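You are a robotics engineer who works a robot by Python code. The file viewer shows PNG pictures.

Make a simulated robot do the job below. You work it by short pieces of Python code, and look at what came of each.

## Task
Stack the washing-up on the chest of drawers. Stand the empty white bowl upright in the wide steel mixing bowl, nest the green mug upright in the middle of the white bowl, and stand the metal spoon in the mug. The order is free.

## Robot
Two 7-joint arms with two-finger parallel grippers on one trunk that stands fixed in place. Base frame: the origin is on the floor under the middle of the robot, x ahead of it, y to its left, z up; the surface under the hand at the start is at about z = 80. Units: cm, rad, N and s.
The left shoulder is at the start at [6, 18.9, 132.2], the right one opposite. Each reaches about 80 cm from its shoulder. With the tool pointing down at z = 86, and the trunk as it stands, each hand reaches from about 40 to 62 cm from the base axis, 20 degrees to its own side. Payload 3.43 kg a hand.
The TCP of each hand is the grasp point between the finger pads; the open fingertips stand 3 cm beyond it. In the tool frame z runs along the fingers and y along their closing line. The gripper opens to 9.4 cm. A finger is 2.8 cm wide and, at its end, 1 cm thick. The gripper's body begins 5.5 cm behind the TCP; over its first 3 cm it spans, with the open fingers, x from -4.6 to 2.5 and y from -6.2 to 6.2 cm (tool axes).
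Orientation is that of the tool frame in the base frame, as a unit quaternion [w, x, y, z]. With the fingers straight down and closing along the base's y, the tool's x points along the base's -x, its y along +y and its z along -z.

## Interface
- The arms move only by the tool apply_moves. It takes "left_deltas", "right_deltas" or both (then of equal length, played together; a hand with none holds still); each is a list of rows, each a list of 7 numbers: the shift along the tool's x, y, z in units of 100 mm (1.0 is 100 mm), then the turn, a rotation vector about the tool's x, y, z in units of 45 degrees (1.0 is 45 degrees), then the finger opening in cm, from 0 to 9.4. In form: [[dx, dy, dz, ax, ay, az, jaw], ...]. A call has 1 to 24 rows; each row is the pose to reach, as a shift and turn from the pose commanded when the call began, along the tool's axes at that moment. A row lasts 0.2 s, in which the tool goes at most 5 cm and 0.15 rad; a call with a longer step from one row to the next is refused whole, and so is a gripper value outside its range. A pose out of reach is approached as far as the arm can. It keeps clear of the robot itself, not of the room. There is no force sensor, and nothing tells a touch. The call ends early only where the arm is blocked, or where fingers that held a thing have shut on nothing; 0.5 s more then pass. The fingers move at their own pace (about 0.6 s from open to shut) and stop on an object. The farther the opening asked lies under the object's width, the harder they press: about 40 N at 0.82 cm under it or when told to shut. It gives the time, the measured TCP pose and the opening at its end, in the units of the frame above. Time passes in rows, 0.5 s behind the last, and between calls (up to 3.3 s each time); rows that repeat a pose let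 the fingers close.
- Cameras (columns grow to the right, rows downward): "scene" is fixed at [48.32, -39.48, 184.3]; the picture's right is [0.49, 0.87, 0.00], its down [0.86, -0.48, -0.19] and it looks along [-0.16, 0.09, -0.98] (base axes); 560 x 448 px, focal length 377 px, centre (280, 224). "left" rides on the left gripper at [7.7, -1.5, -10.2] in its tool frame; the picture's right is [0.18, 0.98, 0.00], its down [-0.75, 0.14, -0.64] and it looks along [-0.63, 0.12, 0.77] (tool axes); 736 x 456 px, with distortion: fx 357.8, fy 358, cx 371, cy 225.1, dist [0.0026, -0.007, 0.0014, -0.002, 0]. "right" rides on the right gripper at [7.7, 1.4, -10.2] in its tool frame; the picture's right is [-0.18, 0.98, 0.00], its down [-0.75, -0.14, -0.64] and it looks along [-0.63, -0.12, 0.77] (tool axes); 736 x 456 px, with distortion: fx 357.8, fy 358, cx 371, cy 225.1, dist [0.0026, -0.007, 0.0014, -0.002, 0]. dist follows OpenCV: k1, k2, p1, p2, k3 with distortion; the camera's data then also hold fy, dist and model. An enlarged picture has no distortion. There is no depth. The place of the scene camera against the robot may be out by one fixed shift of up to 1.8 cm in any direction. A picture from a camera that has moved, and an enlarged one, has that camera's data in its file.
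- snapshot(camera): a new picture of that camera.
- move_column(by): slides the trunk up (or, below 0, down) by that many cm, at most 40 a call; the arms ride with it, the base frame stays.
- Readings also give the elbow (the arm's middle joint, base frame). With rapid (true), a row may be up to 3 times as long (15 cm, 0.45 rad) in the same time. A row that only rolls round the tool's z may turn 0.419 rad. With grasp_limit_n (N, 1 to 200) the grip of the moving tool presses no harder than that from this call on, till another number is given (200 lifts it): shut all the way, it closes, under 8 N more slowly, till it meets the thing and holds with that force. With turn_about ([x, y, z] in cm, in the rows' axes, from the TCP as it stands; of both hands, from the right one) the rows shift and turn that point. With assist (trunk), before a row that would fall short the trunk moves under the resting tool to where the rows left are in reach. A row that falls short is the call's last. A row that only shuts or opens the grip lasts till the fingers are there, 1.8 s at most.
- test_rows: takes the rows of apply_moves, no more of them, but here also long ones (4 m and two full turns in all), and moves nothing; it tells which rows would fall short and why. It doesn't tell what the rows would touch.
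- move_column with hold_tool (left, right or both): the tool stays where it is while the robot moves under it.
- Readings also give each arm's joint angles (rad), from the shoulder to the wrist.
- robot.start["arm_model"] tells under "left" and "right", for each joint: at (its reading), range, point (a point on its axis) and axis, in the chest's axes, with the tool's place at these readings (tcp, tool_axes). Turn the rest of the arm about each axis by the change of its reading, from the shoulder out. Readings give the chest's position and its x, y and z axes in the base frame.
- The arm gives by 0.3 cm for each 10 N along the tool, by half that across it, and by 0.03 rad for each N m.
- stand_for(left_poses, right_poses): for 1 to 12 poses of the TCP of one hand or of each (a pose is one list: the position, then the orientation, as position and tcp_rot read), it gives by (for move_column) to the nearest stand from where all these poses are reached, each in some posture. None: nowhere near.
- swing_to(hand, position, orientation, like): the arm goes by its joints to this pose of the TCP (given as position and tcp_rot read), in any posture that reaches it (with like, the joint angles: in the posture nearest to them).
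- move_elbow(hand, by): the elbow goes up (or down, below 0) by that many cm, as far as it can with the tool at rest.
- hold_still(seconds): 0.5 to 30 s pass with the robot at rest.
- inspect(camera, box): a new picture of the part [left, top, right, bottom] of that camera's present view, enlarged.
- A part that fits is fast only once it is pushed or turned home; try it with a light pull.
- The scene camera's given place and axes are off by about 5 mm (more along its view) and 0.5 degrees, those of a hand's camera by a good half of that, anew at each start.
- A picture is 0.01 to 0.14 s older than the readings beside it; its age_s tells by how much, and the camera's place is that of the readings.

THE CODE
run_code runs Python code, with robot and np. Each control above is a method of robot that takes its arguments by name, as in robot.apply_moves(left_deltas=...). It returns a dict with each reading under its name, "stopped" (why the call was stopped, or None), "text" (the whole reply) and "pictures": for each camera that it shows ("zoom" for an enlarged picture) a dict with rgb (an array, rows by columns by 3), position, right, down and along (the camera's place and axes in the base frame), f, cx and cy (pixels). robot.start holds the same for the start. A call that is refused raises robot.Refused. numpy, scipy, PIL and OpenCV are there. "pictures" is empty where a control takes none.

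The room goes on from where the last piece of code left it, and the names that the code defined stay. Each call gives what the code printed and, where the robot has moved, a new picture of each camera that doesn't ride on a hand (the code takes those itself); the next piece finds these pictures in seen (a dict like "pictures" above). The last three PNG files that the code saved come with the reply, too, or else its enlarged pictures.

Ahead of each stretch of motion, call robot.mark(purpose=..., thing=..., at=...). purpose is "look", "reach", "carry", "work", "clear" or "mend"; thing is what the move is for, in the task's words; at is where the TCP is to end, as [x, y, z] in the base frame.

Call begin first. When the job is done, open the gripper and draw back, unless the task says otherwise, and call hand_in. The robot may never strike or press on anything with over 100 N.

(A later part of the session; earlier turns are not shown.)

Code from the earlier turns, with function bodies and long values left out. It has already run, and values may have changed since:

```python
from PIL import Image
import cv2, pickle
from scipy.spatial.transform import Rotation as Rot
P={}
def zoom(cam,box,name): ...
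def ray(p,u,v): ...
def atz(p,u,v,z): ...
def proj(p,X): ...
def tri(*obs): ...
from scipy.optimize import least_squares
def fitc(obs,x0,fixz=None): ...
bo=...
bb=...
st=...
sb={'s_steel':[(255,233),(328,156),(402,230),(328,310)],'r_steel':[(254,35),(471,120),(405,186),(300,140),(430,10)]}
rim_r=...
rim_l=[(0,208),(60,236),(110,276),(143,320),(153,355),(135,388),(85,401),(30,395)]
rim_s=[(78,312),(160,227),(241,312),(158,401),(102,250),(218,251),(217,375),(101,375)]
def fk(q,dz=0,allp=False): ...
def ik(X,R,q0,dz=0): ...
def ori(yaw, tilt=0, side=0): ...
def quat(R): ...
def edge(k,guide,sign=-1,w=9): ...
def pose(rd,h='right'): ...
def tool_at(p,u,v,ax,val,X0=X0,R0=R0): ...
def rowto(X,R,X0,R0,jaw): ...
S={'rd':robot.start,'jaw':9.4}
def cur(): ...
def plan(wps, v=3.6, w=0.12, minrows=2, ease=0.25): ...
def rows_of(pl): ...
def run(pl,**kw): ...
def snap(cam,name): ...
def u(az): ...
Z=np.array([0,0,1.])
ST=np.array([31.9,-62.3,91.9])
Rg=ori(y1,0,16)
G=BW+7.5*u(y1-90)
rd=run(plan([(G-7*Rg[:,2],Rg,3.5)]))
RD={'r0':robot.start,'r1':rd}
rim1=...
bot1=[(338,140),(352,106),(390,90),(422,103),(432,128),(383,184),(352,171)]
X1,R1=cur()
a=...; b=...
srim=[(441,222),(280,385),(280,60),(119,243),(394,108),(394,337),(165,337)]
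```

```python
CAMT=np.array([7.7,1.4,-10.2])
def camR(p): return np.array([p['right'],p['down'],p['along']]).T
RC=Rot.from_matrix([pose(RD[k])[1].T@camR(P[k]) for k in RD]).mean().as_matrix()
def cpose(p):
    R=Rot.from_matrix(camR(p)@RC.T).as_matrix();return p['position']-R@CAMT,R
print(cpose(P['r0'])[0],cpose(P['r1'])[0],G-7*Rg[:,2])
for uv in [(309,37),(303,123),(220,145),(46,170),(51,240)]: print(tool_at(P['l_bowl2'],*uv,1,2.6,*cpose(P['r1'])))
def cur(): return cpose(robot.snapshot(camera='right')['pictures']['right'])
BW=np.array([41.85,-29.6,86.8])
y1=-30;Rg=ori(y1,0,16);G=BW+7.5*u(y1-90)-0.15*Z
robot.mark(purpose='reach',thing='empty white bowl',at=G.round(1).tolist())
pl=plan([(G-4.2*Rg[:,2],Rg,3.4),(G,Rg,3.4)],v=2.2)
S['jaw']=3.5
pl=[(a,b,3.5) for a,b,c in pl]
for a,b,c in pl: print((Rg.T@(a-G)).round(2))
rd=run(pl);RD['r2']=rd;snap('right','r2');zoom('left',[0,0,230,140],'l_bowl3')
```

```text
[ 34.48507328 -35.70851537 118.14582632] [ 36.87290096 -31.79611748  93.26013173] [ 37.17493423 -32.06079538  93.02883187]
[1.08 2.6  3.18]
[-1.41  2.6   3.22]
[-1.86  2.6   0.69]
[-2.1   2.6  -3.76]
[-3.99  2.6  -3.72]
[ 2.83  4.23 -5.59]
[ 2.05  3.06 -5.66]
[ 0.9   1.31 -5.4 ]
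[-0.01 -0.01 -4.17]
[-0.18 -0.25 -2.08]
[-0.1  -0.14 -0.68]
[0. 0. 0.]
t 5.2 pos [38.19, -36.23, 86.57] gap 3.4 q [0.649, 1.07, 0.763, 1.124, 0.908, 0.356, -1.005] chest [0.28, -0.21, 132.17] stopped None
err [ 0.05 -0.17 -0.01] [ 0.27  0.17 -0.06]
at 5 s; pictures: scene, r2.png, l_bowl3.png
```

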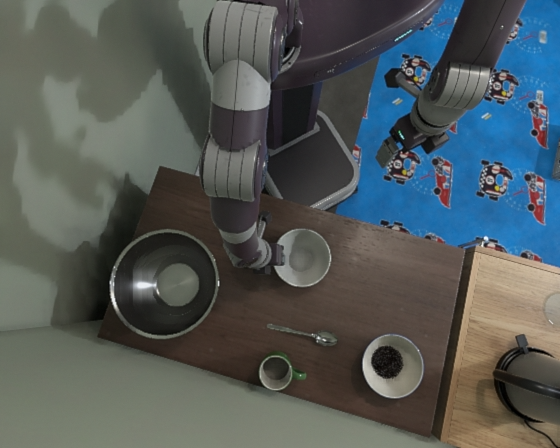

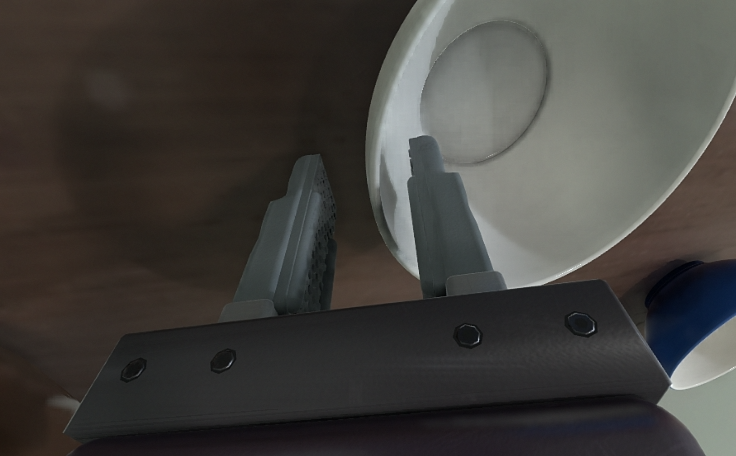

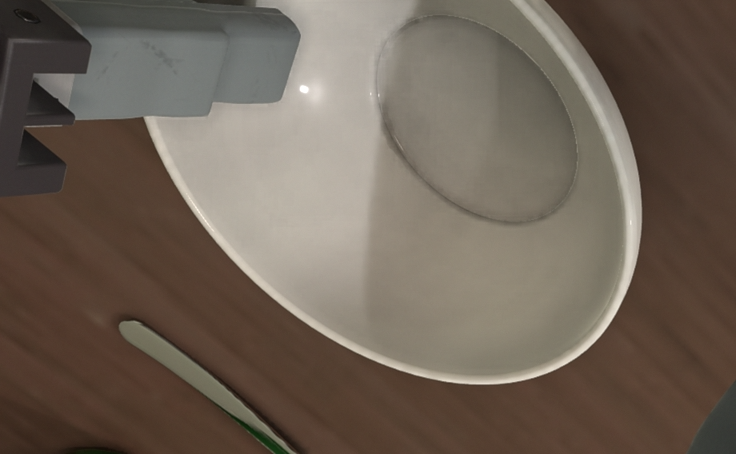

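```python
rim2=[(417,1),(392,40),(374,90),(365,150),(371,205),(390,250),(418,280),(540,286),(600,257),(660,205),(700,156),(734,102)]
bot2=[(420,105),(435,60),(470,28),(505,19),(535,32),(550,70),(538,115),(505,151),(465,165)]
print(fitc({'r1':rim1,'r2':rim2},[42,-29,86.3,7.6]),fitc({'r1':bot1,'r2':bot2},[42,-29,81,3.5]))
for z in [86.6,86.9,87.2]: print(z,fitc({'r2':rim2},[42,-29,86.3,7.6],fixz=z))
c,_=fitc({'r1':rim1,'r2':rim2},[42,-29,86.3,7.6]);X2,R2=cur()
print(R2.T@(c[:3]+(c[3]-0.2)*u(y1-90)-X2))
```

```text
(array([ 41.33, -29.7 ,  87.35,   7.45]), 0.101) (array([ 41.79, -29.53,  81.12,   3.48]), 0.088)
86.6 (array([ 42.12, -29.39, -14.25,   8.09]), 0.115)
86.9 (array([ 41.78, -29.51,  86.69,   7.86]), 0.111)
87.2 (array([ 41.45, -29.64,  86.34,   7.62]), 0.108)
[ 0.52820055  0.21924858 -0.67799927]
at 5 s; pictures: none, as the robot has not moved
```

```python
G2=X2+R2@np.array([0.1,0.25,-0.45])
rd=run([(G2,Rg,2.0),(G2,Rg,0),(G2,Rg,0)]);RD['r3']=rd;snap('right','r3');zoom('left',[0,0,230,140],'l_bowl4')
```

```text
t 6.8 pos [38.22, -36.14, 87.23] gap 1.24 q [0.637, 1.033, 0.785, 1.141, 0.925, 0.333, -1.014] chest [0.31, -0.26, 132.19] stopped None
err [ 0.05  0.22 -0.  ] [-0.65  0.19 -0.04]
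at 7 s; pictures: scene, r3.png, l_bowl4.png
```

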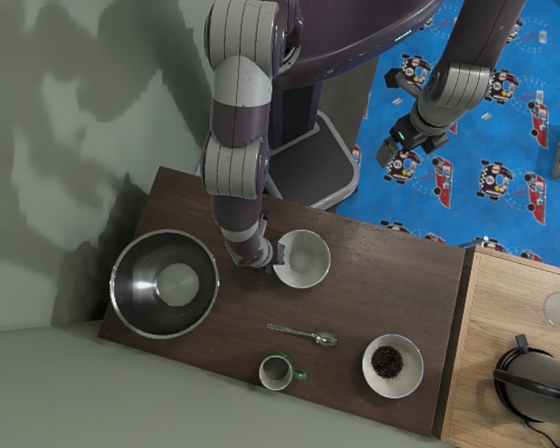

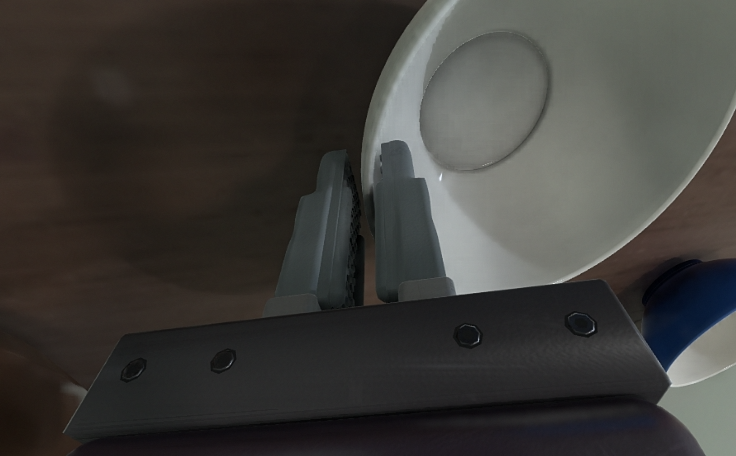

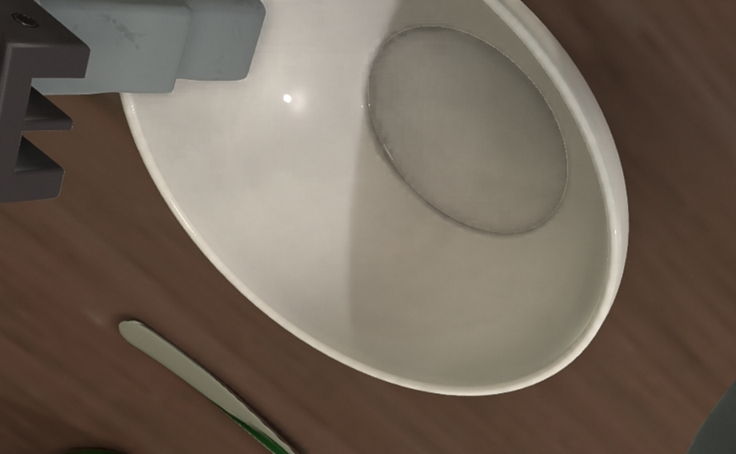

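```python
t=robot.snapshot(camera='right');print(t['text'])
zoom('right',[270,110,470,320],'r3z')
def fit3(obs,x0,Rfix):
    def res(x):
        nn=np.array([x[3],x[4],1]);nn/=np.linalg.norm(nn);out=[]
        for k,pts in obs.items():
            for uu,vv in pts:
                o,d=ray(P[k],uu,vv);X=o+d*((x[:3]-o)@nn)/(d@nn);out.append(np.linalg.norm(X-x[:3])-Rfix)
        return np.array(out)
    s=least_squares(res,np.r_[x0,0,0]);return s.x[:3].round(2),np.degrees(s.x[3:]).round(1),round(float(np.std(s.fun)),3)
def autorim(k,pts,w=7,sign=1):
    # refine points to the strongest bright(inside)->dark(outside) edge along the local normal
    g=cv2.GaussianBlur(P[k]['rgb'].astype(np.float32).mean(2),(0,0),1.0);pts=np.array(pts,float);c=pts.mean(0);out=[]
    from scipy.ndimage import map_coordinates
    for p in pts:
        d=(p-c)/np.linalg.norm(p-c);ts=np.arange(-w,w+.01,.25);q=p+ts[:,None]*d
        val=map_coordinates(g,[q[:,1],q[:,0]],order=1,mode='nearest');out.append(q[np.argmin(sign*np.gradient(val))])
    return np.array(out)
rim3=autorim('r3',[(422,6),(395,42),(375,90),(362,140),(540,287),(600,257),(660,205),(700,156),(730,108)])
print(fit3({'r3':rim3},[42,-29.6,87],7.55),fit3({'r2':autorim('r2',rim2[1:-1])},[42,-29.6,87],7.55),fit3({'r1':autorim('r1',rim1[1:11]+rim1[13:],3)},[42,-29.6,87],7.55))
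```

```text
taken
(array([ 42.05, -29.56,  86.96]), array([-4.9, -2.6]), 0.058) (array([ 40.99, -29.43,  87.46]), array([-0.1,  2.2]), 0.023) (array([ 41.61, -29.61,  86.92]), array([-1. ,  0.1]), 0.036)
at 7 s; pictures: r3z.png
```

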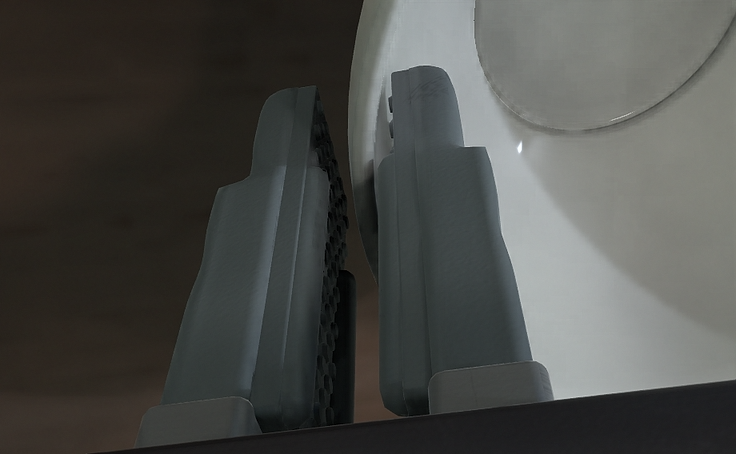

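```python
y2=-80;Gp=np.r_[ST[:2],87.5]+6.7*u(y2-90)
robot.mark(purpose='carry',thing='empty white bowl',at=Gp.round(1).tolist())
rd=run(plan([(G2+6*Z,Rg,0)],v=2.5));RD['r4']=rd;snap('right','r4');zoom('left',[0,0,260,160],'l_bowl5');zoom('scene',[257,218,347,298],'s_bowl5')
```

```text
t 8.2 pos [38.09, -36.4, 93.06] gap 1.24 q [0.651, 0.833, 0.782, 1.314, 0.864, 0.367, -0.963] chest [0.31, -0.25, 132.19] stopped None
err [-0.16 -0.17  0.15] [ 0.02 -0.04  0.01]
at 8 s; pictures: scene, r4.png, l_bowl5.png, s_bowl5.png
```

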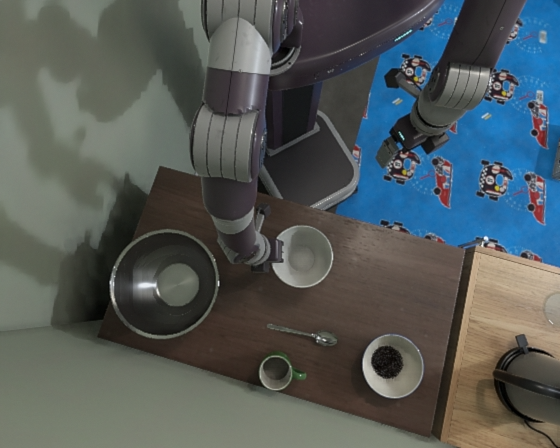

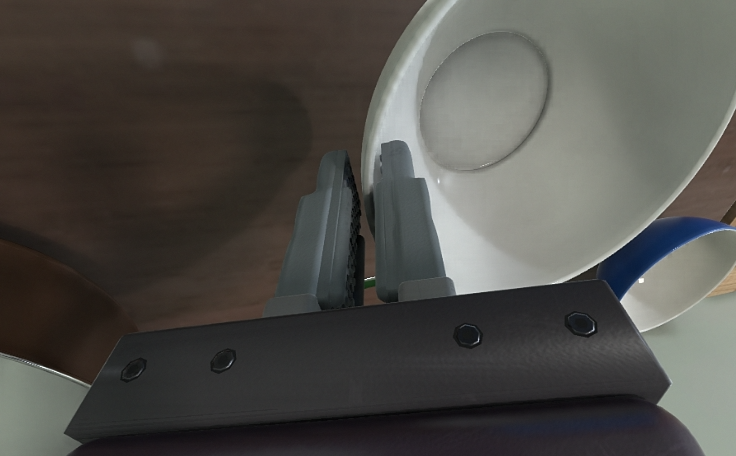

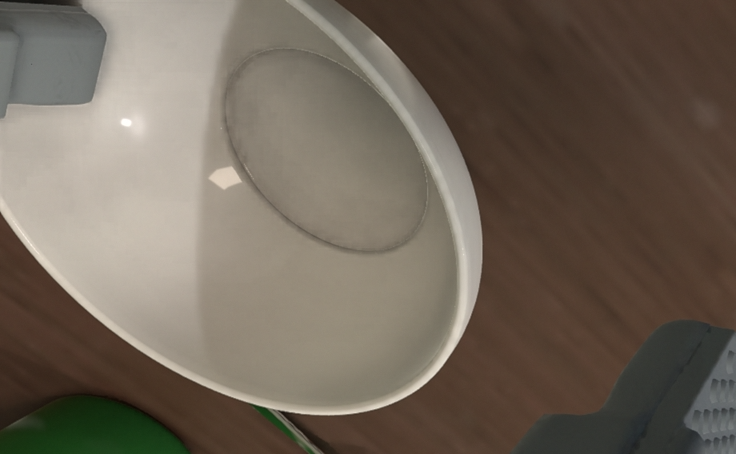

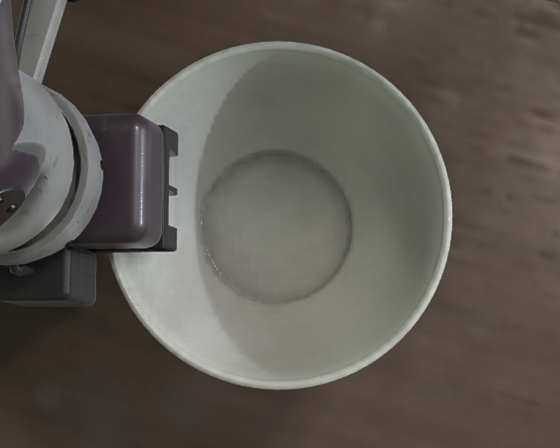

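```python
print(fitc({'s_bowl5':[(452,215),(281,389),(281,42),(112,255),(402,93),(402,338),(160,338),(160,92)]},[42,-29,92,7.5],fixz=92.4),fitc({'s_bowl5':[(201,226),(277,151),(352,226),(277,303)]},[42,-29,86,3.5],fixz=86.4))
print(fitc({'s_bowl2':srim},[42,-29,92,7.5],fixz=86.4),fitc({'s_bowl2':[(204,233),(274,162),(344,233),(274,305)]},[42,-29,86,3.5],fixz=80.4))
X3,R3=cpose(P['r3'])
foot_t=R3.T@(np.array([42.2,-29.85,80.0])-X3);print(foot_t)
Rp=ori(y2,0,13)
foot=np.r_[ST[:2],80.2]+0.7*u(y2+90)
Gp=foot-Rp@foot_t;print(Gp)
for c in [[2.5,-4.5,-5.5],[-2.5,-4.5,-5.5],[-4.6,-1.8,-7],[9,1.4,-9]]:
    w=Gp+Rp@c;print(np.hypot(*(w-ST)[:2]).round(2),w[2].round(2))
Xc,_=cur()
pl=plan([(np.r_[Xc[:2]+[-1,-2.5],101.5],ori(-34,0,15.5),0),(np.r_[Gp[:2]+[0.6,1.5],103],ori(-78,0,15),0),(Gp+10*Z,ori(y2,0,14),0),(Gp+3*Z,Rp,0)],v=3.3)
print(len(pl),robot.test_rows(right_deltas=rows_of(pl))['text'])
for a,b,c in pl:
    f=a+b@foot_t;print(np.hypot(*(f-ST)[:2]).round(1),f[2].round(1),end=' | ')
rd=run(pl);RD['r5']=rd;snap('right','r5');zoom('scene',[95,200,245,345],'s_steel2')
```

```text
(array([ 42.46, -30.07,  92.  ,   7.53]), 0.04) (array([ 42.55, -29.92,  86.  ,   3.51]), 0.013)
(array([ 42.34, -29.67,  92.2 ,   7.53]), 0.026) (array([ 42.42, -29.6 ,  85.3 ,   3.48]), 0.037)
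[-0.44038698  5.09796089  8.79813899]
[ 25.67197411 -62.95098834  87.62585158]
12.23 91.97
12.05 91.97
10.44 94.04
11.7 96.71
17 every row is in reach
33.5 87.3 | 33.2 89.3 | 32.3 92.3 | 30.3 94.5 | 26.9 94.9 | 23.5 95.2 | 20.0 95.4 | 16.5 95.5 | 12.9 95.7 | 9.3 95.8 | 5.6 95.8 | 2.1 95.7 | 1.1 92.7 | 0.8 89.5 | 0.8 86.4 | 0.7 84.3 | 0.7 83.2 | t 12.0 pos [26.03, -63.22, 90.37] gap 1.24 q [1.246, 1.283, 0.367, 0.958, 0.45, 0.553, -0.236] chest [0.1, -0.49, 132.23] stopped None
err [ 0.32 -0.2  -0.31] [ 0.74 -0.21  0.12]
at 12 s; pictures: scene, r5.png, s_steel2.png
```

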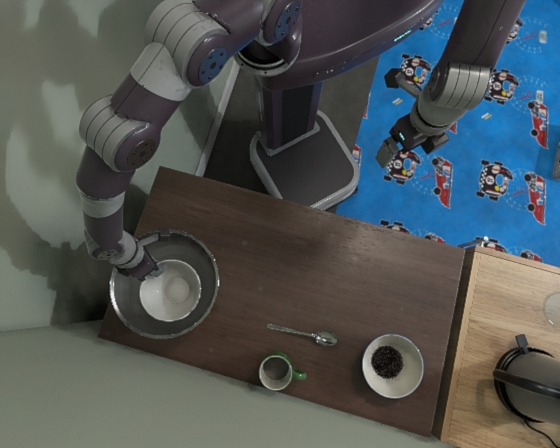

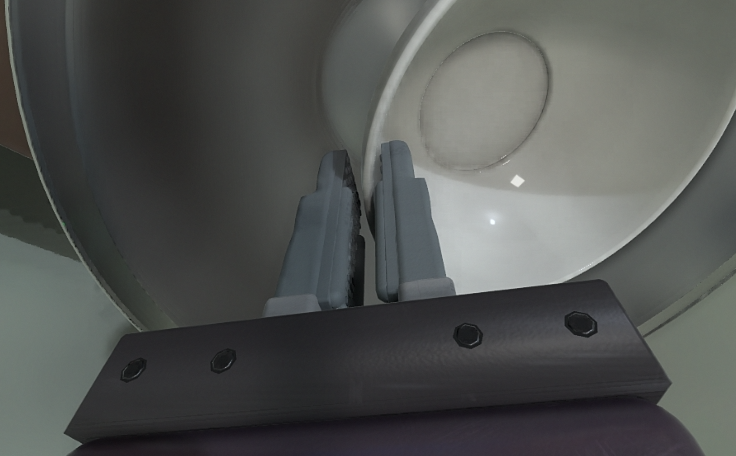

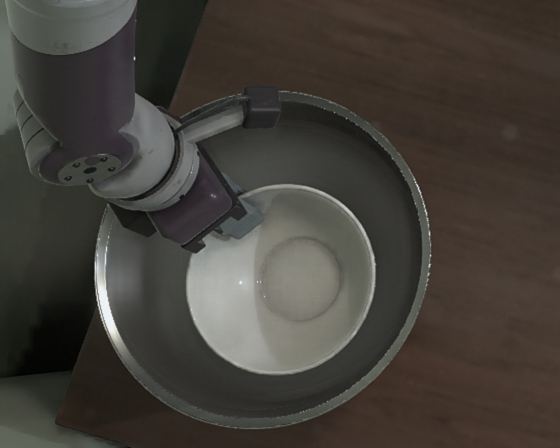

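```python
st5=[(6,5),(12,70),(25,135),(45,190),(72,245),(103,293),(135,328),(650,335),(700,302),(733,275)]
print(fitc({'r5':st5,'r_steel':st['r_steel']},[32,-62,92,13.1]))
for z in [91,91.5,92,92.5]: print(z,fitc({'r5':st5},[32,-62,92,13.1],fixz=z),fitc({'r_steel':st['r_steel']},[32,-62,92,13.1],fixz=z),fitc({'s_steel':st['s_steel']},[32,-62,92,13.1],fixz=z))
c,_=fitc({'r5':st5,'r_steel':st['r_steel']},[32,-62,92,13.1]);X5,R5=cur()
for cc in [[2.5,-4.5,-6.3],[-2.5,-4.5,-6.3],[2.5,-4.5,-8.1]]:
    w=X5+R5@cc;print(np.hypot(*(w-c[:3])[:2]).round(2),(w[2]-c[2]).round(2))
print('foot',X5+R5@foot_t)
print(fitc({'s_steel2':[(187,283),(290,184),(376,272),(277,375),(345,342),(213,348),(350,208)]},[32,-62,92,7.5],fixz=89.3),fitc({'s_steel2':[(261,281),(303,237),(343,279),(301,321)]},[32,-62,92,3.5],fixz=83.3))
print(fitc({'s_steel':sb['s_steel']},[32,-62,92,5],fixz=80.1))
```

```text
(array([ 31.32, -61.62,  92.88,  13.05]), 0.106)
91 (array([ 32.99, -63.45,  92.  ,  16.08]), 0.04) (array([ 31.49, -63.04, -24.2 ,  13.78]), 0.136) (array([ 31.77, -62.54,  92.  ,  13.21]), 0.061)
91.5 (array([ 32.5 , -63.06, -24.29,  15.25]), 0.038) (array([ 31.43, -62.66, -24.2 ,  13.59]), 0.135) (array([ 31.86, -62.42,  92.  ,  13.14]), 0.061)
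92 (array([ 32.02, -62.66,  97.43,  14.42]), 0.036) (array([ 31.36, -62.28,  92.  ,  13.41]), 0.133) (array([ 31.95, -62.3 , 208.21,  13.07]), 0.061)
92.5 (array([ 31.54, -62.27,  92.91,  13.58]), 0.034) (array([ 31.3 , -61.89, -24.2 ,  13.22]), 0.131) (array([ 32.04, -62.17,  92.01,  13.  ]), 0.06)
11.5 2.56
11.78 2.5
11.91 4.31
foot [ 32.93047967 -62.27242552  82.93127547]
(array([ 33.65, -62.45, 207.69,   7.55]), 0.086) (array([ 33.73, -62.41,  92.01,   3.51]), 0.018)
(array([ 32.15, -62.16,  92.  ,   5.69]), 0.103)
at 12 s; pictures: none, as the robot has not moved
```

```python
Gp=np.array([25.85,-63.0,87.75])
rd=run(plan([(Gp,Rp,0)],v=1.2));RD['r6']=rd;snap('right','r6');zoom('scene',[95,200,245,345],'s_steel3')
```

```text
t 13.4 pos [25.98, -62.99, 87.56] gap 1.24 q [1.244, 1.356, 0.365, 0.906, 0.464, 0.517, -0.255] chest [0.09, -0.49, 132.23] stopped None
err [ 0.04  0.16 -0.14] [-0.33 -0.09  0.07]
at 13 s; pictures: scene, r6.png, s_steel3.png
```

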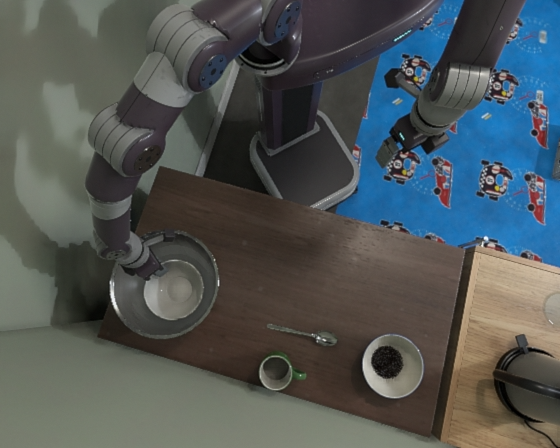

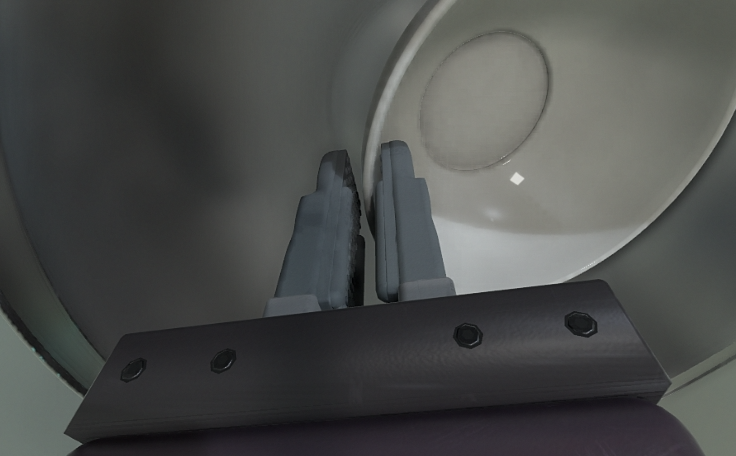

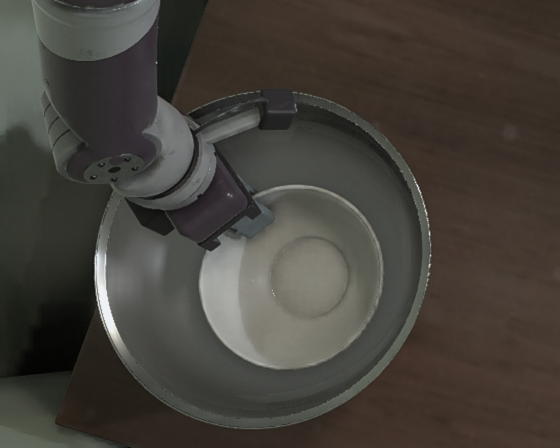

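```python
MG=np.array([63.4,-49.0,89.2]);Rm=ori(-40,22);Gm=MG+3.75*u(230)
Xc,Rc=cur()
pre=Gm-7*Rm[:,2]
S['jaw']=3.6
pl=plan([(Xc+np.array([0.3,0,6]),Rc,3.6),(Xc+np.array([3,1,14]),ori(-75,3,10),3.6),(pre+15*Z,Rm,3.6)])
print(len(pl),robot.test_rows(right_deltas=rows_of(pl))['text'])
robot.mark(purpose='clear',thing='empty white bowl',at=(Xc+np.array([3,1,14])).round(1).tolist())
k=next(i for i,p in enumerate(pl) if p[0][2]>Xc[2]+12)+1
rd=robot.apply_moves(right_deltas=[[0,0,0,0,0,0,3.6]]+rows_of(pl[:k]));S['rd']=rd;print(rd['text'])
snap('right','r7');RD['r7']=rd
if not rd['stopped']:
    robot.mark(purpose='reach',thing='green mug',at=Gm.round(1).tolist())
    rd=run(pl[k:]);RD['r8']=rd;snap('right','r8');zoom('scene',[95,200,245,345],'s_steel4')
```

```text
16 every row is in reach
time: 15.9
left_position: [34.79, -4.27, 116.88]
left_tcp_rot: [-0.001, 0.0, 1.0, 0.001]
left_finger_gap: 9.42
left_joint angles: [-0.672, 0.435, 0.166, 1.937, 0.003, 0.604, 0.67]
left_elbow: [20.51, 7.48, 158.01]
right_position: [28.38, -61.96, 101.25]
right_tcp_rot: [0.074, 0.613, 0.785, 0.055]
right_finger_gap: 3.6
right_joint angles: [1.162, 0.915, 0.415, 1.229, 0.339, 0.529, -0.126]
right_elbow: [17.44, -45.41, 142.28]
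right joints allow a turn about the tool's z of: [3.142, -2.967]
trunk travel left (down, up): [-89.4, 9.6]
chest position: [0.08, -0.14, 132.23]
chest axes: [[1.0, 0.0, -0.001], [0.0, 1.0, 0.0019], [0.001, -0.0019, 1.0]]
t 19.3 pos [59.08, -50.2, 110.66] gap 3.6 q [0.508, 1.014, 0.22, 0.953, -0.133, 0.579, 0.286] chest [0.18, -0.25, 132.21] stopped None
err [-0.11  0.15 -0.07] [-0.05  0.04  0.06]
at 19 s; pictures: scene, r7.png, r8.png, s_steel4.png
```

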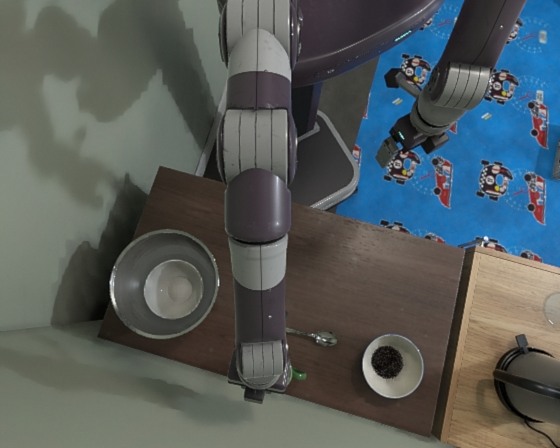

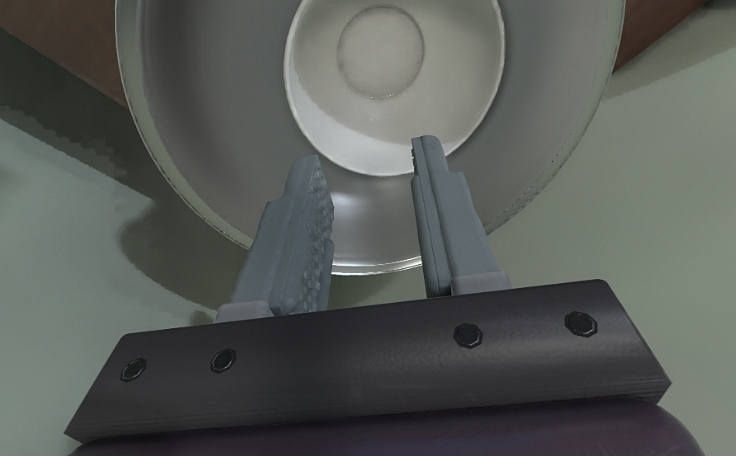

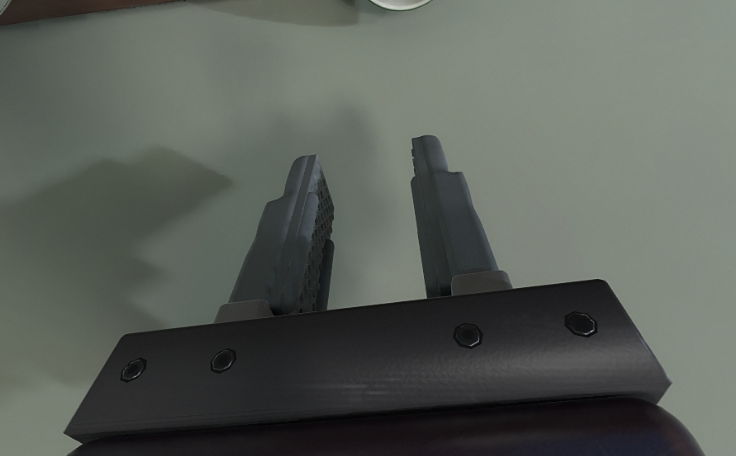

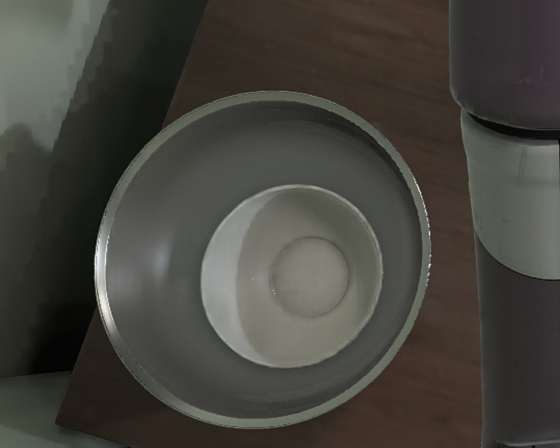

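```python
rd=robot.move_column(by=-15);S['rd']=rd;print(rd['text']);RD['r9']=rd
snap('right','r9');snap('left','l9')
w7=autorim('r7',[(300,4),(287,40),(284,75),(293,118),(308,146),(345,170),(380,176),(405,175),(455,150),(485,115),(503,70),(505,35),(498,4)],4)
print(fitc({'r7':w7},[33,-62,87,7.5],fixz=87.2))
ws=[(201,280),(300,184),(383,272),(285,368),(355,335),(225,341),(360,208),(230,214)]
print(fitc({'s_steel4':ws},[33,-62,87,7.5],fixz=86.6),fitc({'s_steel4':[(270,279),(311,237),(350,276),(309,318)]},[33,-62,87,3.5],fixz=80.6))
```

```text
time: 21.8
left_position: [34.82, -4.15, 101.86]
left_tcp_rot: [-0.001, 0.0, 1.0, 0.0]
left_finger_gap: 9.42
left_joint angles: [-0.675, 0.422, 0.19, 1.927, 0.002, 0.602, 0.675]
left_elbow: [20.5, 7.43, 142.8]
right_position: [59.02, -50.03, 95.6]
right_tcp_rot: [0.179, 0.335, 0.923, -0.066]
right_finger_gap: 3.6
right_joint angles: [0.508, 1.037, 0.168, 0.991, -0.134, 0.571, 0.288]
right_elbow: [31.94, -33.13, 127.73]
trunk travel left (down, up): [-74.4, 24.6]
chest position: [0.07, -0.09, 117.38]
chest axes: [[1.0, 0.0, -0.0016], [0.0, 1.0, 0.0013], [0.0016, -0.0013, 1.0]]
(array([ 32.91, -62.03,  87.01,   7.56]), 0.015)
(array([ 33.46, -62.19,  86.9 ,   7.48]), 0.1) (array([ 33.56, -62.35,  87.  ,   3.5 ]), 0.002)
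at 22 s; pictures: scene, r9.png, l9.png
```

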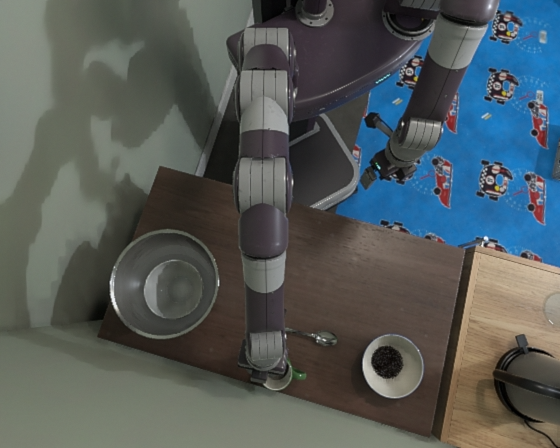

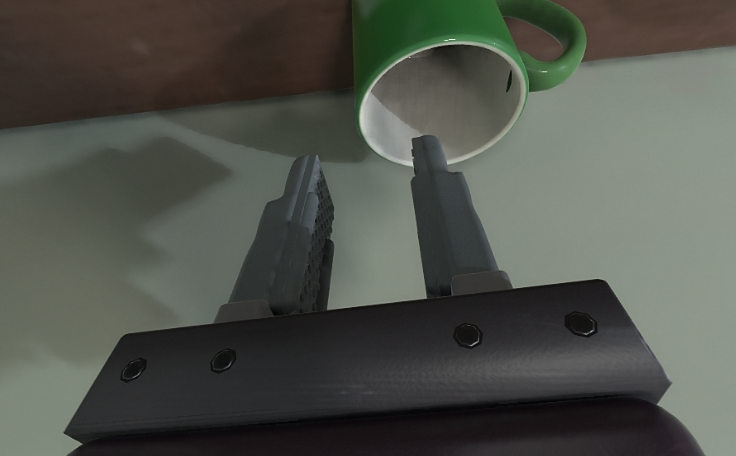

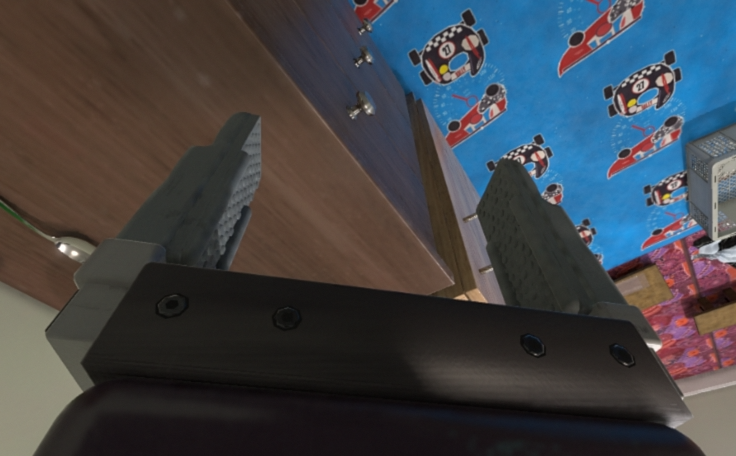

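```python
m9=[(357,115),(365,88),(385,64),(415,46),(452,39),(490,44),(517,63),(529,90),(520,120),(496,145),(455,164),(405,166),(372,148)]
for z in [89,89.4,89.8,90.2]: print(z,fitc({'r9':m9},[63,-49,89,4],fixz=z),fitc({'r_mug2':rim_r},[63,-49,89,4],fixz=z),fitc({'s_mug':rim_s},[63,-49,89,4],fixz=z))
print(fitc({'r9':m9,'r_mug2':rim_r},[63,-49,89,4]))
c,_=fitc({'r9':m9},[63,-49,89,4],fixz=89.9)
d=u(50);nn=u(-40);C=np.array([c[0],c[1],0])
for uv in [(553,1),(575,15),(586,35),(582,60),(567,80),(545,90),(529,92)]:
    o,dd=ray(P['r9'],*uv);X=o+dd*((C-o)@nn)/(dd@nn);print(round((X-C)@d,2),round(X[2],2))
zoom('right',[320,0,620,186],'r9z');zoom('scene',[225,320,335,410],'s_mug9')
```

```text
89 (array([ 63.48, -49.39,  89.  ,   4.28]), 0.084) (array([ 63.74, -49.05,  89.  ,   4.04]), 0.051) (array([ 63.51, -49.08,  89.01,   3.95]), 0.031)
89.4 (array([ 63.12, -49.17,  88.99,   4.15]), 0.081) (array([ 63.36, -48.9 ,  89.  ,   4.  ]), 0.051) (array([ 63.44, -49.03,  89.  ,   3.94]), 0.031)
89.8 (array([ 62.75, -48.94,  88.97,   4.02]), 0.079) (array([ 62.98, -48.75,  89.  ,   3.96]), 0.05) (array([ 63.38, -48.99,  89.11,   3.92]), 0.031)
90.2 (array([ 62.39, -48.72,  88.94,   3.89]), 0.076) (array([ 62.61, -48.6 ,  88.07,   3.92]), 0.05) (array([ 63.31, -48.95,  89.  ,   3.9 ]), 0.031)
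(array([ 62.31, -48.57,  90.4 ,   3.86]), 0.109)
7.21 83.02
7.87 84.52
7.85 86.19
7.09 87.88
6.04 89.0
4.93 89.39
4.22 89.34
at 22 s; pictures: r9z.png, s_mug9.png
```

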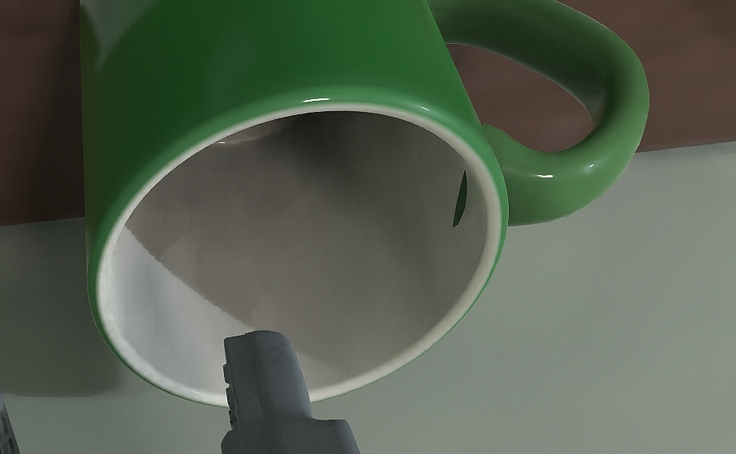

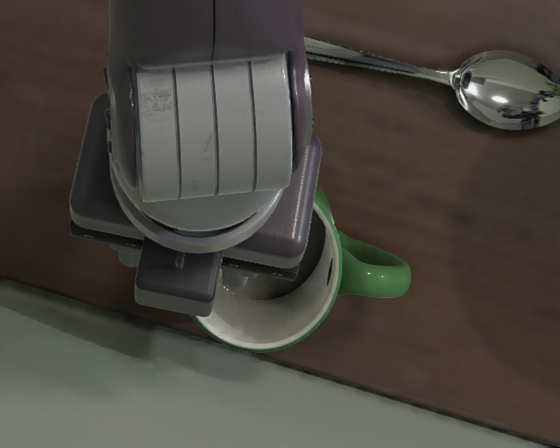

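```python
MG=np.array([62.55,-48.8,90.05]);Gm=MG+3.72*u(230)-1.2*Z-0.8*Rm[:,2]
pl=plan([(Gm,Rm,3.0)],v=2.2);print(robot.test_rows(right_deltas=rows_of(pl))['text'])
robot.mark(purpose='reach',thing='green mug',at=Gm.round(1).tolist())
rd=run(pl);RD['r10']=rd;snap('right','r10')
Xc,Rc=cur()
if not rd['stopped'] and np.linalg.norm(Xc-Gm)<0.45:
    rd=robot.apply_moves(right_deltas=[[0,0,0,0,0,0,0]]);S['rd']=rd;S['jaw']=0;print(rd['right_position'],rd['right_finger_gap'],rd['stopped']);RD['r11']=rd;snap('right','r11');zoom('scene',[225,320,335,410],'s_mug11')
```

```text
every row is in reach
t 23.3 pos [59.9, -51.39, 89.52] gap 3.15 q [0.52, 1.253, 0.131, 0.817, -0.126, 0.565, 0.271] chest [0.11, -0.12, 117.38] stopped None
err [-0.13  0.13 -0.14] [0.09 0.22 0.09]
[59.92, -51.5, 89.51] 1.02 None
at 24 s; pictures: scene, r10.png, r11.png, s_mug11.png
```

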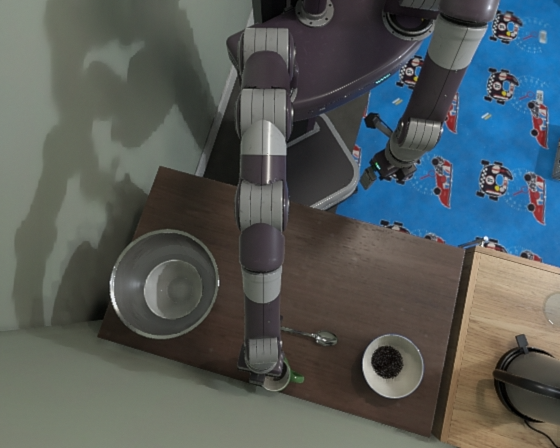

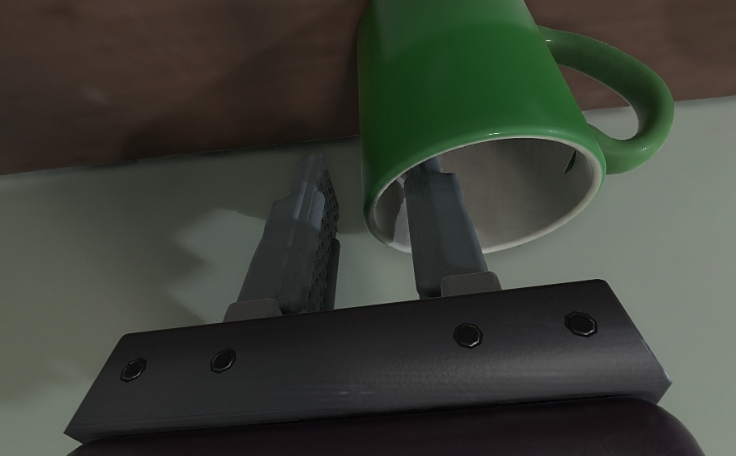

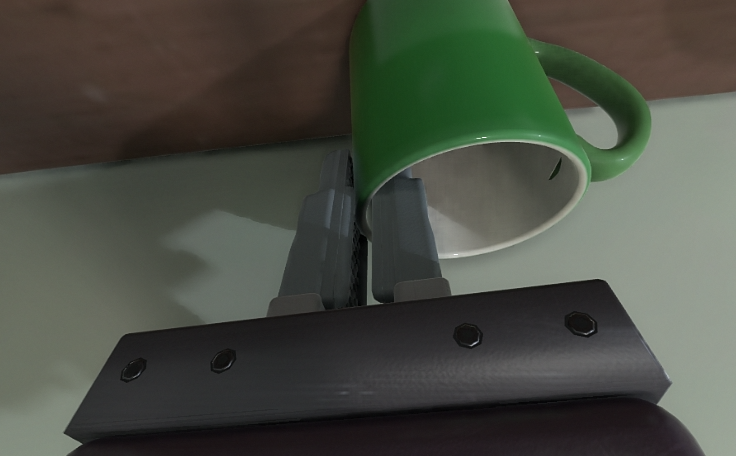

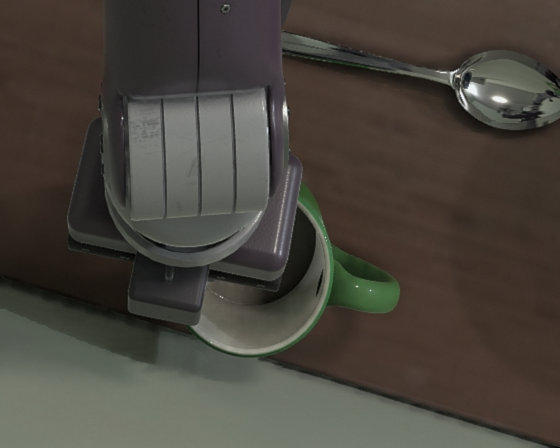

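```python
m11=[(360,215),(378,183),(415,158),(460,141),(510,135),(555,142),(582,158),(591,180),(578,207),(545,233),(495,253),(450,258)]
m10=[(365,212),(383,180),(430,152),(495,134),(550,135),(590,148),(606,172),(592,200),(555,229),(500,250),(400,252),(373,235)]
print(fitc({'r10':m10},[63,-49,89,4],fixz=90.05),fitc({'r11':m11},[63,-49,89,4],fixz=90.05))
X11,R11=cpose(P['r11'])
mug_t=R11.T@(np.array([62.65,-49.45,80.0])-X11);up_t=R11.T@Z;print(mug_t,up_t)
WB=np.array([33.0,-62.1,80.8])
Rq=Rot.from_euler('z',-15,degrees=True).as_matrix()@R11;haz=46-15
Gq=WB-0.4*u(haz)+0.4*Z-Rq@mug_t;print(Gq)
Rh=Rot.from_euler('z',-1,degrees=True).as_matrix()@R11
pl=plan([(X11+[-0.7,0.5,6],R11,0),(X11+[-7,-1,14.5],Rh,0),(Gq+[2.0,0.8,14],Rq,0),(Gq+9*Z,Rq,0),(Gq+3.5*Z,Rq,0)],v=3.3)
print(len(pl),robot.test_rows(right_deltas=rows_of(pl))['text'])
ok=True
for a,b,c in pl:
    f=a+b@mug_t;rr=np.hypot(*(f-ST)[:2]);print(rr.round(1),f[2].round(1),end=' | ')
    if 4<rr<19 and f[2]<93.3: ok=False
if ok:
    robot.mark(purpose='carry',thing='green mug',at=Gq.round(1).tolist())
    rd=run(pl);RD['r12']=rd;snap('right','r12');zoom('scene',[115,235,225,335],'s_steel12');zoom('scene',[255,300,350,370],'s_spoon12')
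```

```text
(array([ 62.23, -48.67,  89.87,   3.88]), 0.039) (array([ 62.44, -49.03, -30.61,   3.95]), 0.093)
[2.74553886 3.11533518 9.15170122] [-0.37230369  0.00340521 -0.92810472]
[ 29.58601466 -63.40800403  90.70530297]
18 every row is in reach
33.4 81.1 | 33.3 83.2 | 32.8 86.4 | 31.6 89.4 | 29.8 92.2 | 27.4 94.3 | 24.2 94.7 | 21.0 94.8 | 17.7 94.9 | 14.5 95.0 | 11.2 95.1 | 8.0 95.2 | 4.7 95.2 | 1.9 94.3 | 0.9 91.2 | 0.8 88.0 | 0.8 85.8 | 0.8 84.7 | t 28.0 pos [29.67, -63.46, 94.11] gap 1.02 q [1.105, 0.628, 0.473, 1.471, 0.274, 0.188, -0.401] chest [0.16, -0.23, 117.27] stopped None
err [ 0.06 -0.07 -0.13] [-0.45  0.02 -0.13]
at 28 s; pictures: scene, r12.png, s_steel12.png, s_spoon12.png
```

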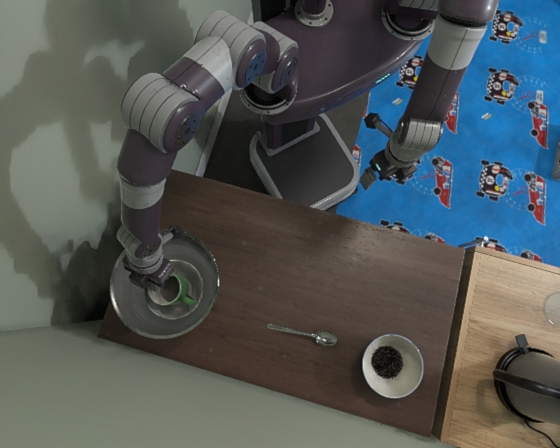

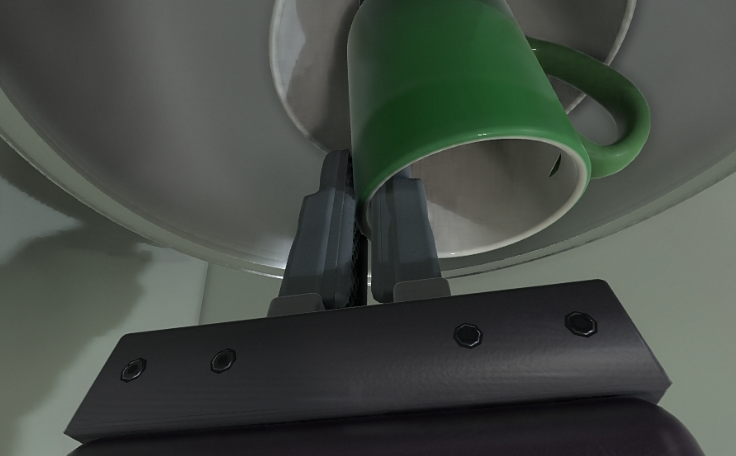

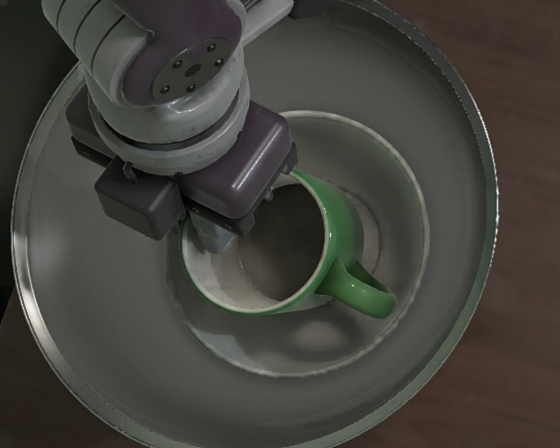

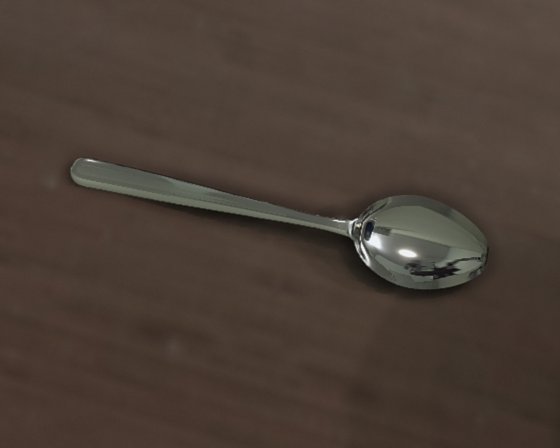

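```python
w12=[(274,3),(269,40),(273,80),(288,115),(310,142),(635,5),(625,40),(610,66),(575,108)]
for z in [87,87.3,87.6]: print('bowl r',z,fitc({'r12':w12},[33,-62,87,7.5],fixz=z))
X12,R12=cur();dzm=X12[2]-X11[2];print(dzm)
m12=[(360,215),(378,183),(415,157),(460,140),(510,134),(555,141),(582,157),(591,178),(578,206),(545,232),(495,252),(450,257)]
print('mug r',fitc({'r12':m12},[33,-62,87,4],fixz=90.05+dzm))
print('bowl s',fitc({'s_steel12':[(432,235),(285,378),(305,110),(392,328),(200,341),(398,147),(166,285)]},[33,-62,87,7.5],fixz=86.6))
print('mug s',fitc({'s_steel12':[(333,240),(253,315),(181,245),(308,293),(203,296),(312,186)]},[33,-62,87,4],fixz=89.3+dzm))
h=atz(P['s_steel12'],393,311,85.4+dzm);print(h)
print('by kinematics',X12+R12@mug_t,R12@up_t)
```

```text
bowl r 87 (array([ 33.23, -62.14,  86.89,   7.82]), 0.024)
bowl r 87.3 (array([ 33.04, -61.95,  86.89,   7.64]), 0.024)
bowl r 87.6 (array([  32.85,  -61.76, -249.19,    7.47]), 0.023)
4.574549938190231
mug r (array([ 32.56, -61.85,  87.01,   3.93]), 0.096)
bowl s (array([ 33.45, -62.26,  86.81,   7.6 ]), 0.103)
mug s (array([ 33.46, -62.36,  87.86,   3.97]), 0.038)
[ 39.92572507 -58.53508349  89.97454994]
by kinematics [ 32.7154191  -62.45641509  84.56520061] [3.56978131e-04 7.80037736e-03 9.99969513e-01]
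at 28 s; pictures: none, as the robot has not moved
```

```python
Gq=X12+np.array([-0.17,-0.1,-3.45])
rd=run(plan([(Gq,R12,0)],v=1.3));RD['r13']=rd;snap('right','r13');zoom('scene',[115,235,225,335],'s_steel13')
```

```text
t 29.3 pos [29.28, -63.61, 91.34] gap 1.02 q [1.114, 0.668, 0.56, 1.384, 0.415, 0.152, -0.55] chest [0.09, -0.15, 117.29] stopped None
err [-0.16  0.14  0.64] [-0.19 -0.5   0.04]
at 29 s; pictures: scene, r13.png, s_steel13.png
```

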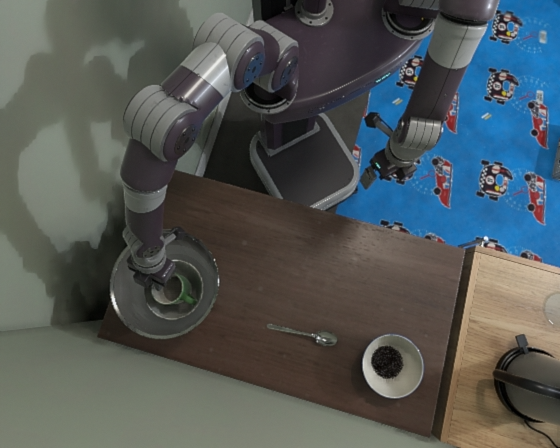

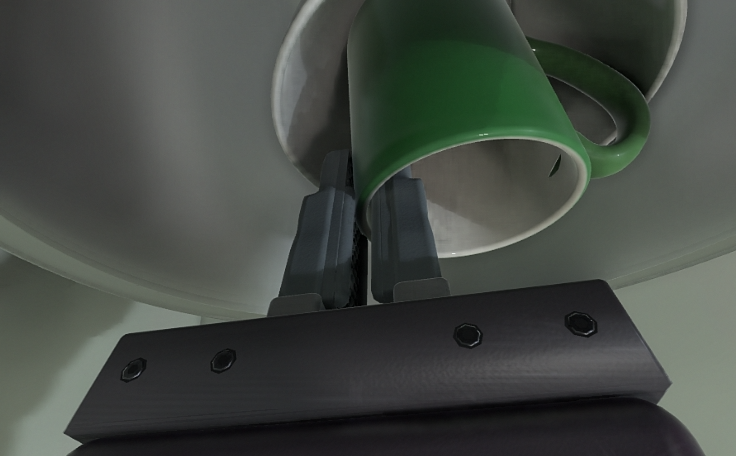

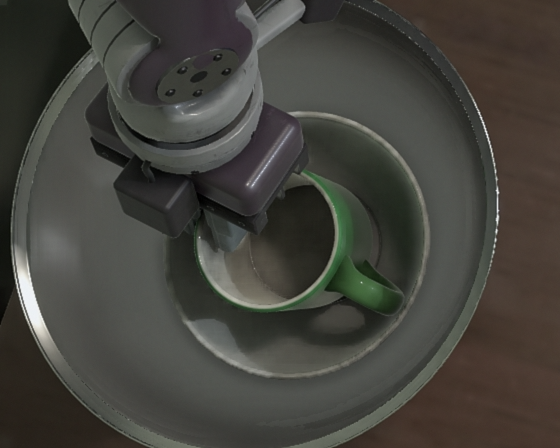

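```python
st7=[(114,5),(117,60),(130,115),(157,170),(195,213),(245,247),(350,276),(410,269),(495,232),(550,185),(590,128),(613,70),(626,5)]
circ={'b1':({k:bo[k] for k in bo},[40.3,-23.2],'bz','br'),
'b2':({'r1':rim1,'r2':rim2,'s_bowl2':srim,'l_bowl2':[(158,152),(200,225),(270,300),(370,360),(490,385),(580,358),(625,295),(641,215),(620,115),(580,42)]},[42,-29.6],'bz','br'),
'b3':({'r7':[tuple(a) for a in w7],'r12':w12,'s_steel4':ws[:4]},[33,-62],'bz3','br'),
'f1':(bb,[40.3,-23.2],'fz','fr'),'f2':({'r1':bot1,'r2':bot2,'s_bowl2':[(204,233),(274,162),(344,233),(274,305)]},[42,-29.6],'fz','fr'),
'mug':({'r_mug2':rim_r,'l_mug2':rim_l,'s_mug':rim_s,'r9':m9,'r10':m10},[63,-49],'mz','mr'),
'steel':({**st,'r5':st5,'r7':st7},[32,-62],'sz','sr')}
ptsobs={'end':([('s_mug',116,79),('r_mug',247,45),('l_mug',134,46)],[53,-46,80]),'neck':([('s_mug',354,128),('r_mug',479,172),('l_mug',406,261),('l9',55,240)],[61,-36,81]),'tip':([('s_mug',468,151),('r_mug',584,212)],[65,-31,81]),'corner':([('scene',465,249),('r0',716,154),('l0',439,214)],[62,12,80])}
names=['bz','br','bz3','fz','fr','mz','mr','sz','sr'];v0=[86.5,7.55,86.7,80.5,3.5,89.3,3.95,92,13.1]
def corr(p,e):
    Rc=camR(p);Rn=Rc@Rot.from_rotvec(e[3:]).as_matrix();q=dict(p);q['position']=p['position']+Rc@e[:3];q['right'],q['down'],q['along']=Rn.T;return q
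def unpack(x):
    E={'r':x[:6],'l':x[6:12],'s':x[12:18]};V=dict(zip(names,x[18:27]));i=27;C={};Q={}
    for k in circ: C[k]=x[i:i+2];i+=2
    for k in ptsobs: Q[k]=x[i:i+3];i+=3
    return E,V,C,Q
def res(x):
    E,V,C,Q=unpack(x);out=[]
    for k,(obs,_,zn,rn) in circ.items():
        for kk,pp in obs.items():
            p=corr(P[kk],E[kk[0]])
            for uu,vv in pp: X=atz(p,uu,vv,V[zn]);out.append((np.hypot(*(X[:2]-C[k]))-V[rn])/0.12)
    for k,(obs,_) in ptsobs.items():
        for kk,uu,vv in obs:
            o,d=ray(corr(P[kk],E[kk[0]]),uu,vv);out+=list(np.cross(Q[k]-o,d)/0.1)
    for c,sp,sa in [('r',.4,.006),('l',.4,.006),('s',1.2,.01)]: out+=list(E[c][:3]/sp)+list(E[c][3:]/sa)
    return np.array(out)
x0=np.r_[np.zeros(18),v0,np.concatenate([c[1] for c in circ.values()]),np.concatenate([c[1] for c in ptsobs.values()])]
sol=least_squares(res,x0,loss='soft_l1');EE,V,C,Q=unpack(sol.x)
np.set_printoptions(precision=3,suppress=True)
print(np.std(sol.fun),EE,{k:round(v,2) for k,v in V.items()},C,Q,sep='\n');print('tool offset',RC@EE['r'][:3])
for uv,y in [((248,166),-4.7),((273,218),-4.7),((489,126),4.7)]: print(tool_at(corr(P['r0'],EE['r']),*uv,1,y,*cpose(P['r0'])))
for uv in [(309,37),(303,123)]: print(tool_at(corr(P['l_bowl2'],EE['l']),*uv,1,2.6,*cpose(P['r1'])))
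```

```text
0.7017307823289503
{'r': array([ 0.194, -0.125, -0.047,  0.006, -0.003, -0.008]), 'l': array([-0.636, -0.265, -0.067, -0.002,  0.007, -0.005]), 's': array([ 0.286, -0.675,  0.101,  0.003, -0.004, -0.002])}
{'bz': np.float64(87.07), 'br': np.float64(7.51), 'bz3': np.float64(87.31), 'fz': np.float64(81.29), 'fr': np.float64(3.44), 'mz': np.float64(89.73), 'mr': np.float64(3.93), 'sz': np.float64(92.68), 'sr': np.float64(13.05)}
{'b1': array([ 39.737, -23.375]), 'b2': array([ 41.397, -29.386]), 'b3': array([ 32.887, -61.662]), 'f1': array([ 39.78 , -23.364]), 'f2': array([ 41.498, -29.346]), 'mug': array([ 62.531, -48.608]), 'steel': array([ 31.276, -61.834])}
{'end': array([ 52.494, -45.858,  80.394]), 'neck': array([ 60.749, -35.99 ,  81.706]), 'tip': array([ 64.693, -31.168,  81.027]), 'corner': array([60.921, 11.88 , 80.265])}
tool offset [0.088 0.214 0.044]
[ 1.45 -4.7   2.46]
[-1.36 -4.7   2.55]
[1.7  4.7  2.01]
[1.1  2.6  2.72]
[-1.37  2.6   2.78]
at 29 s; pictures: none, as the robot has not moved
```

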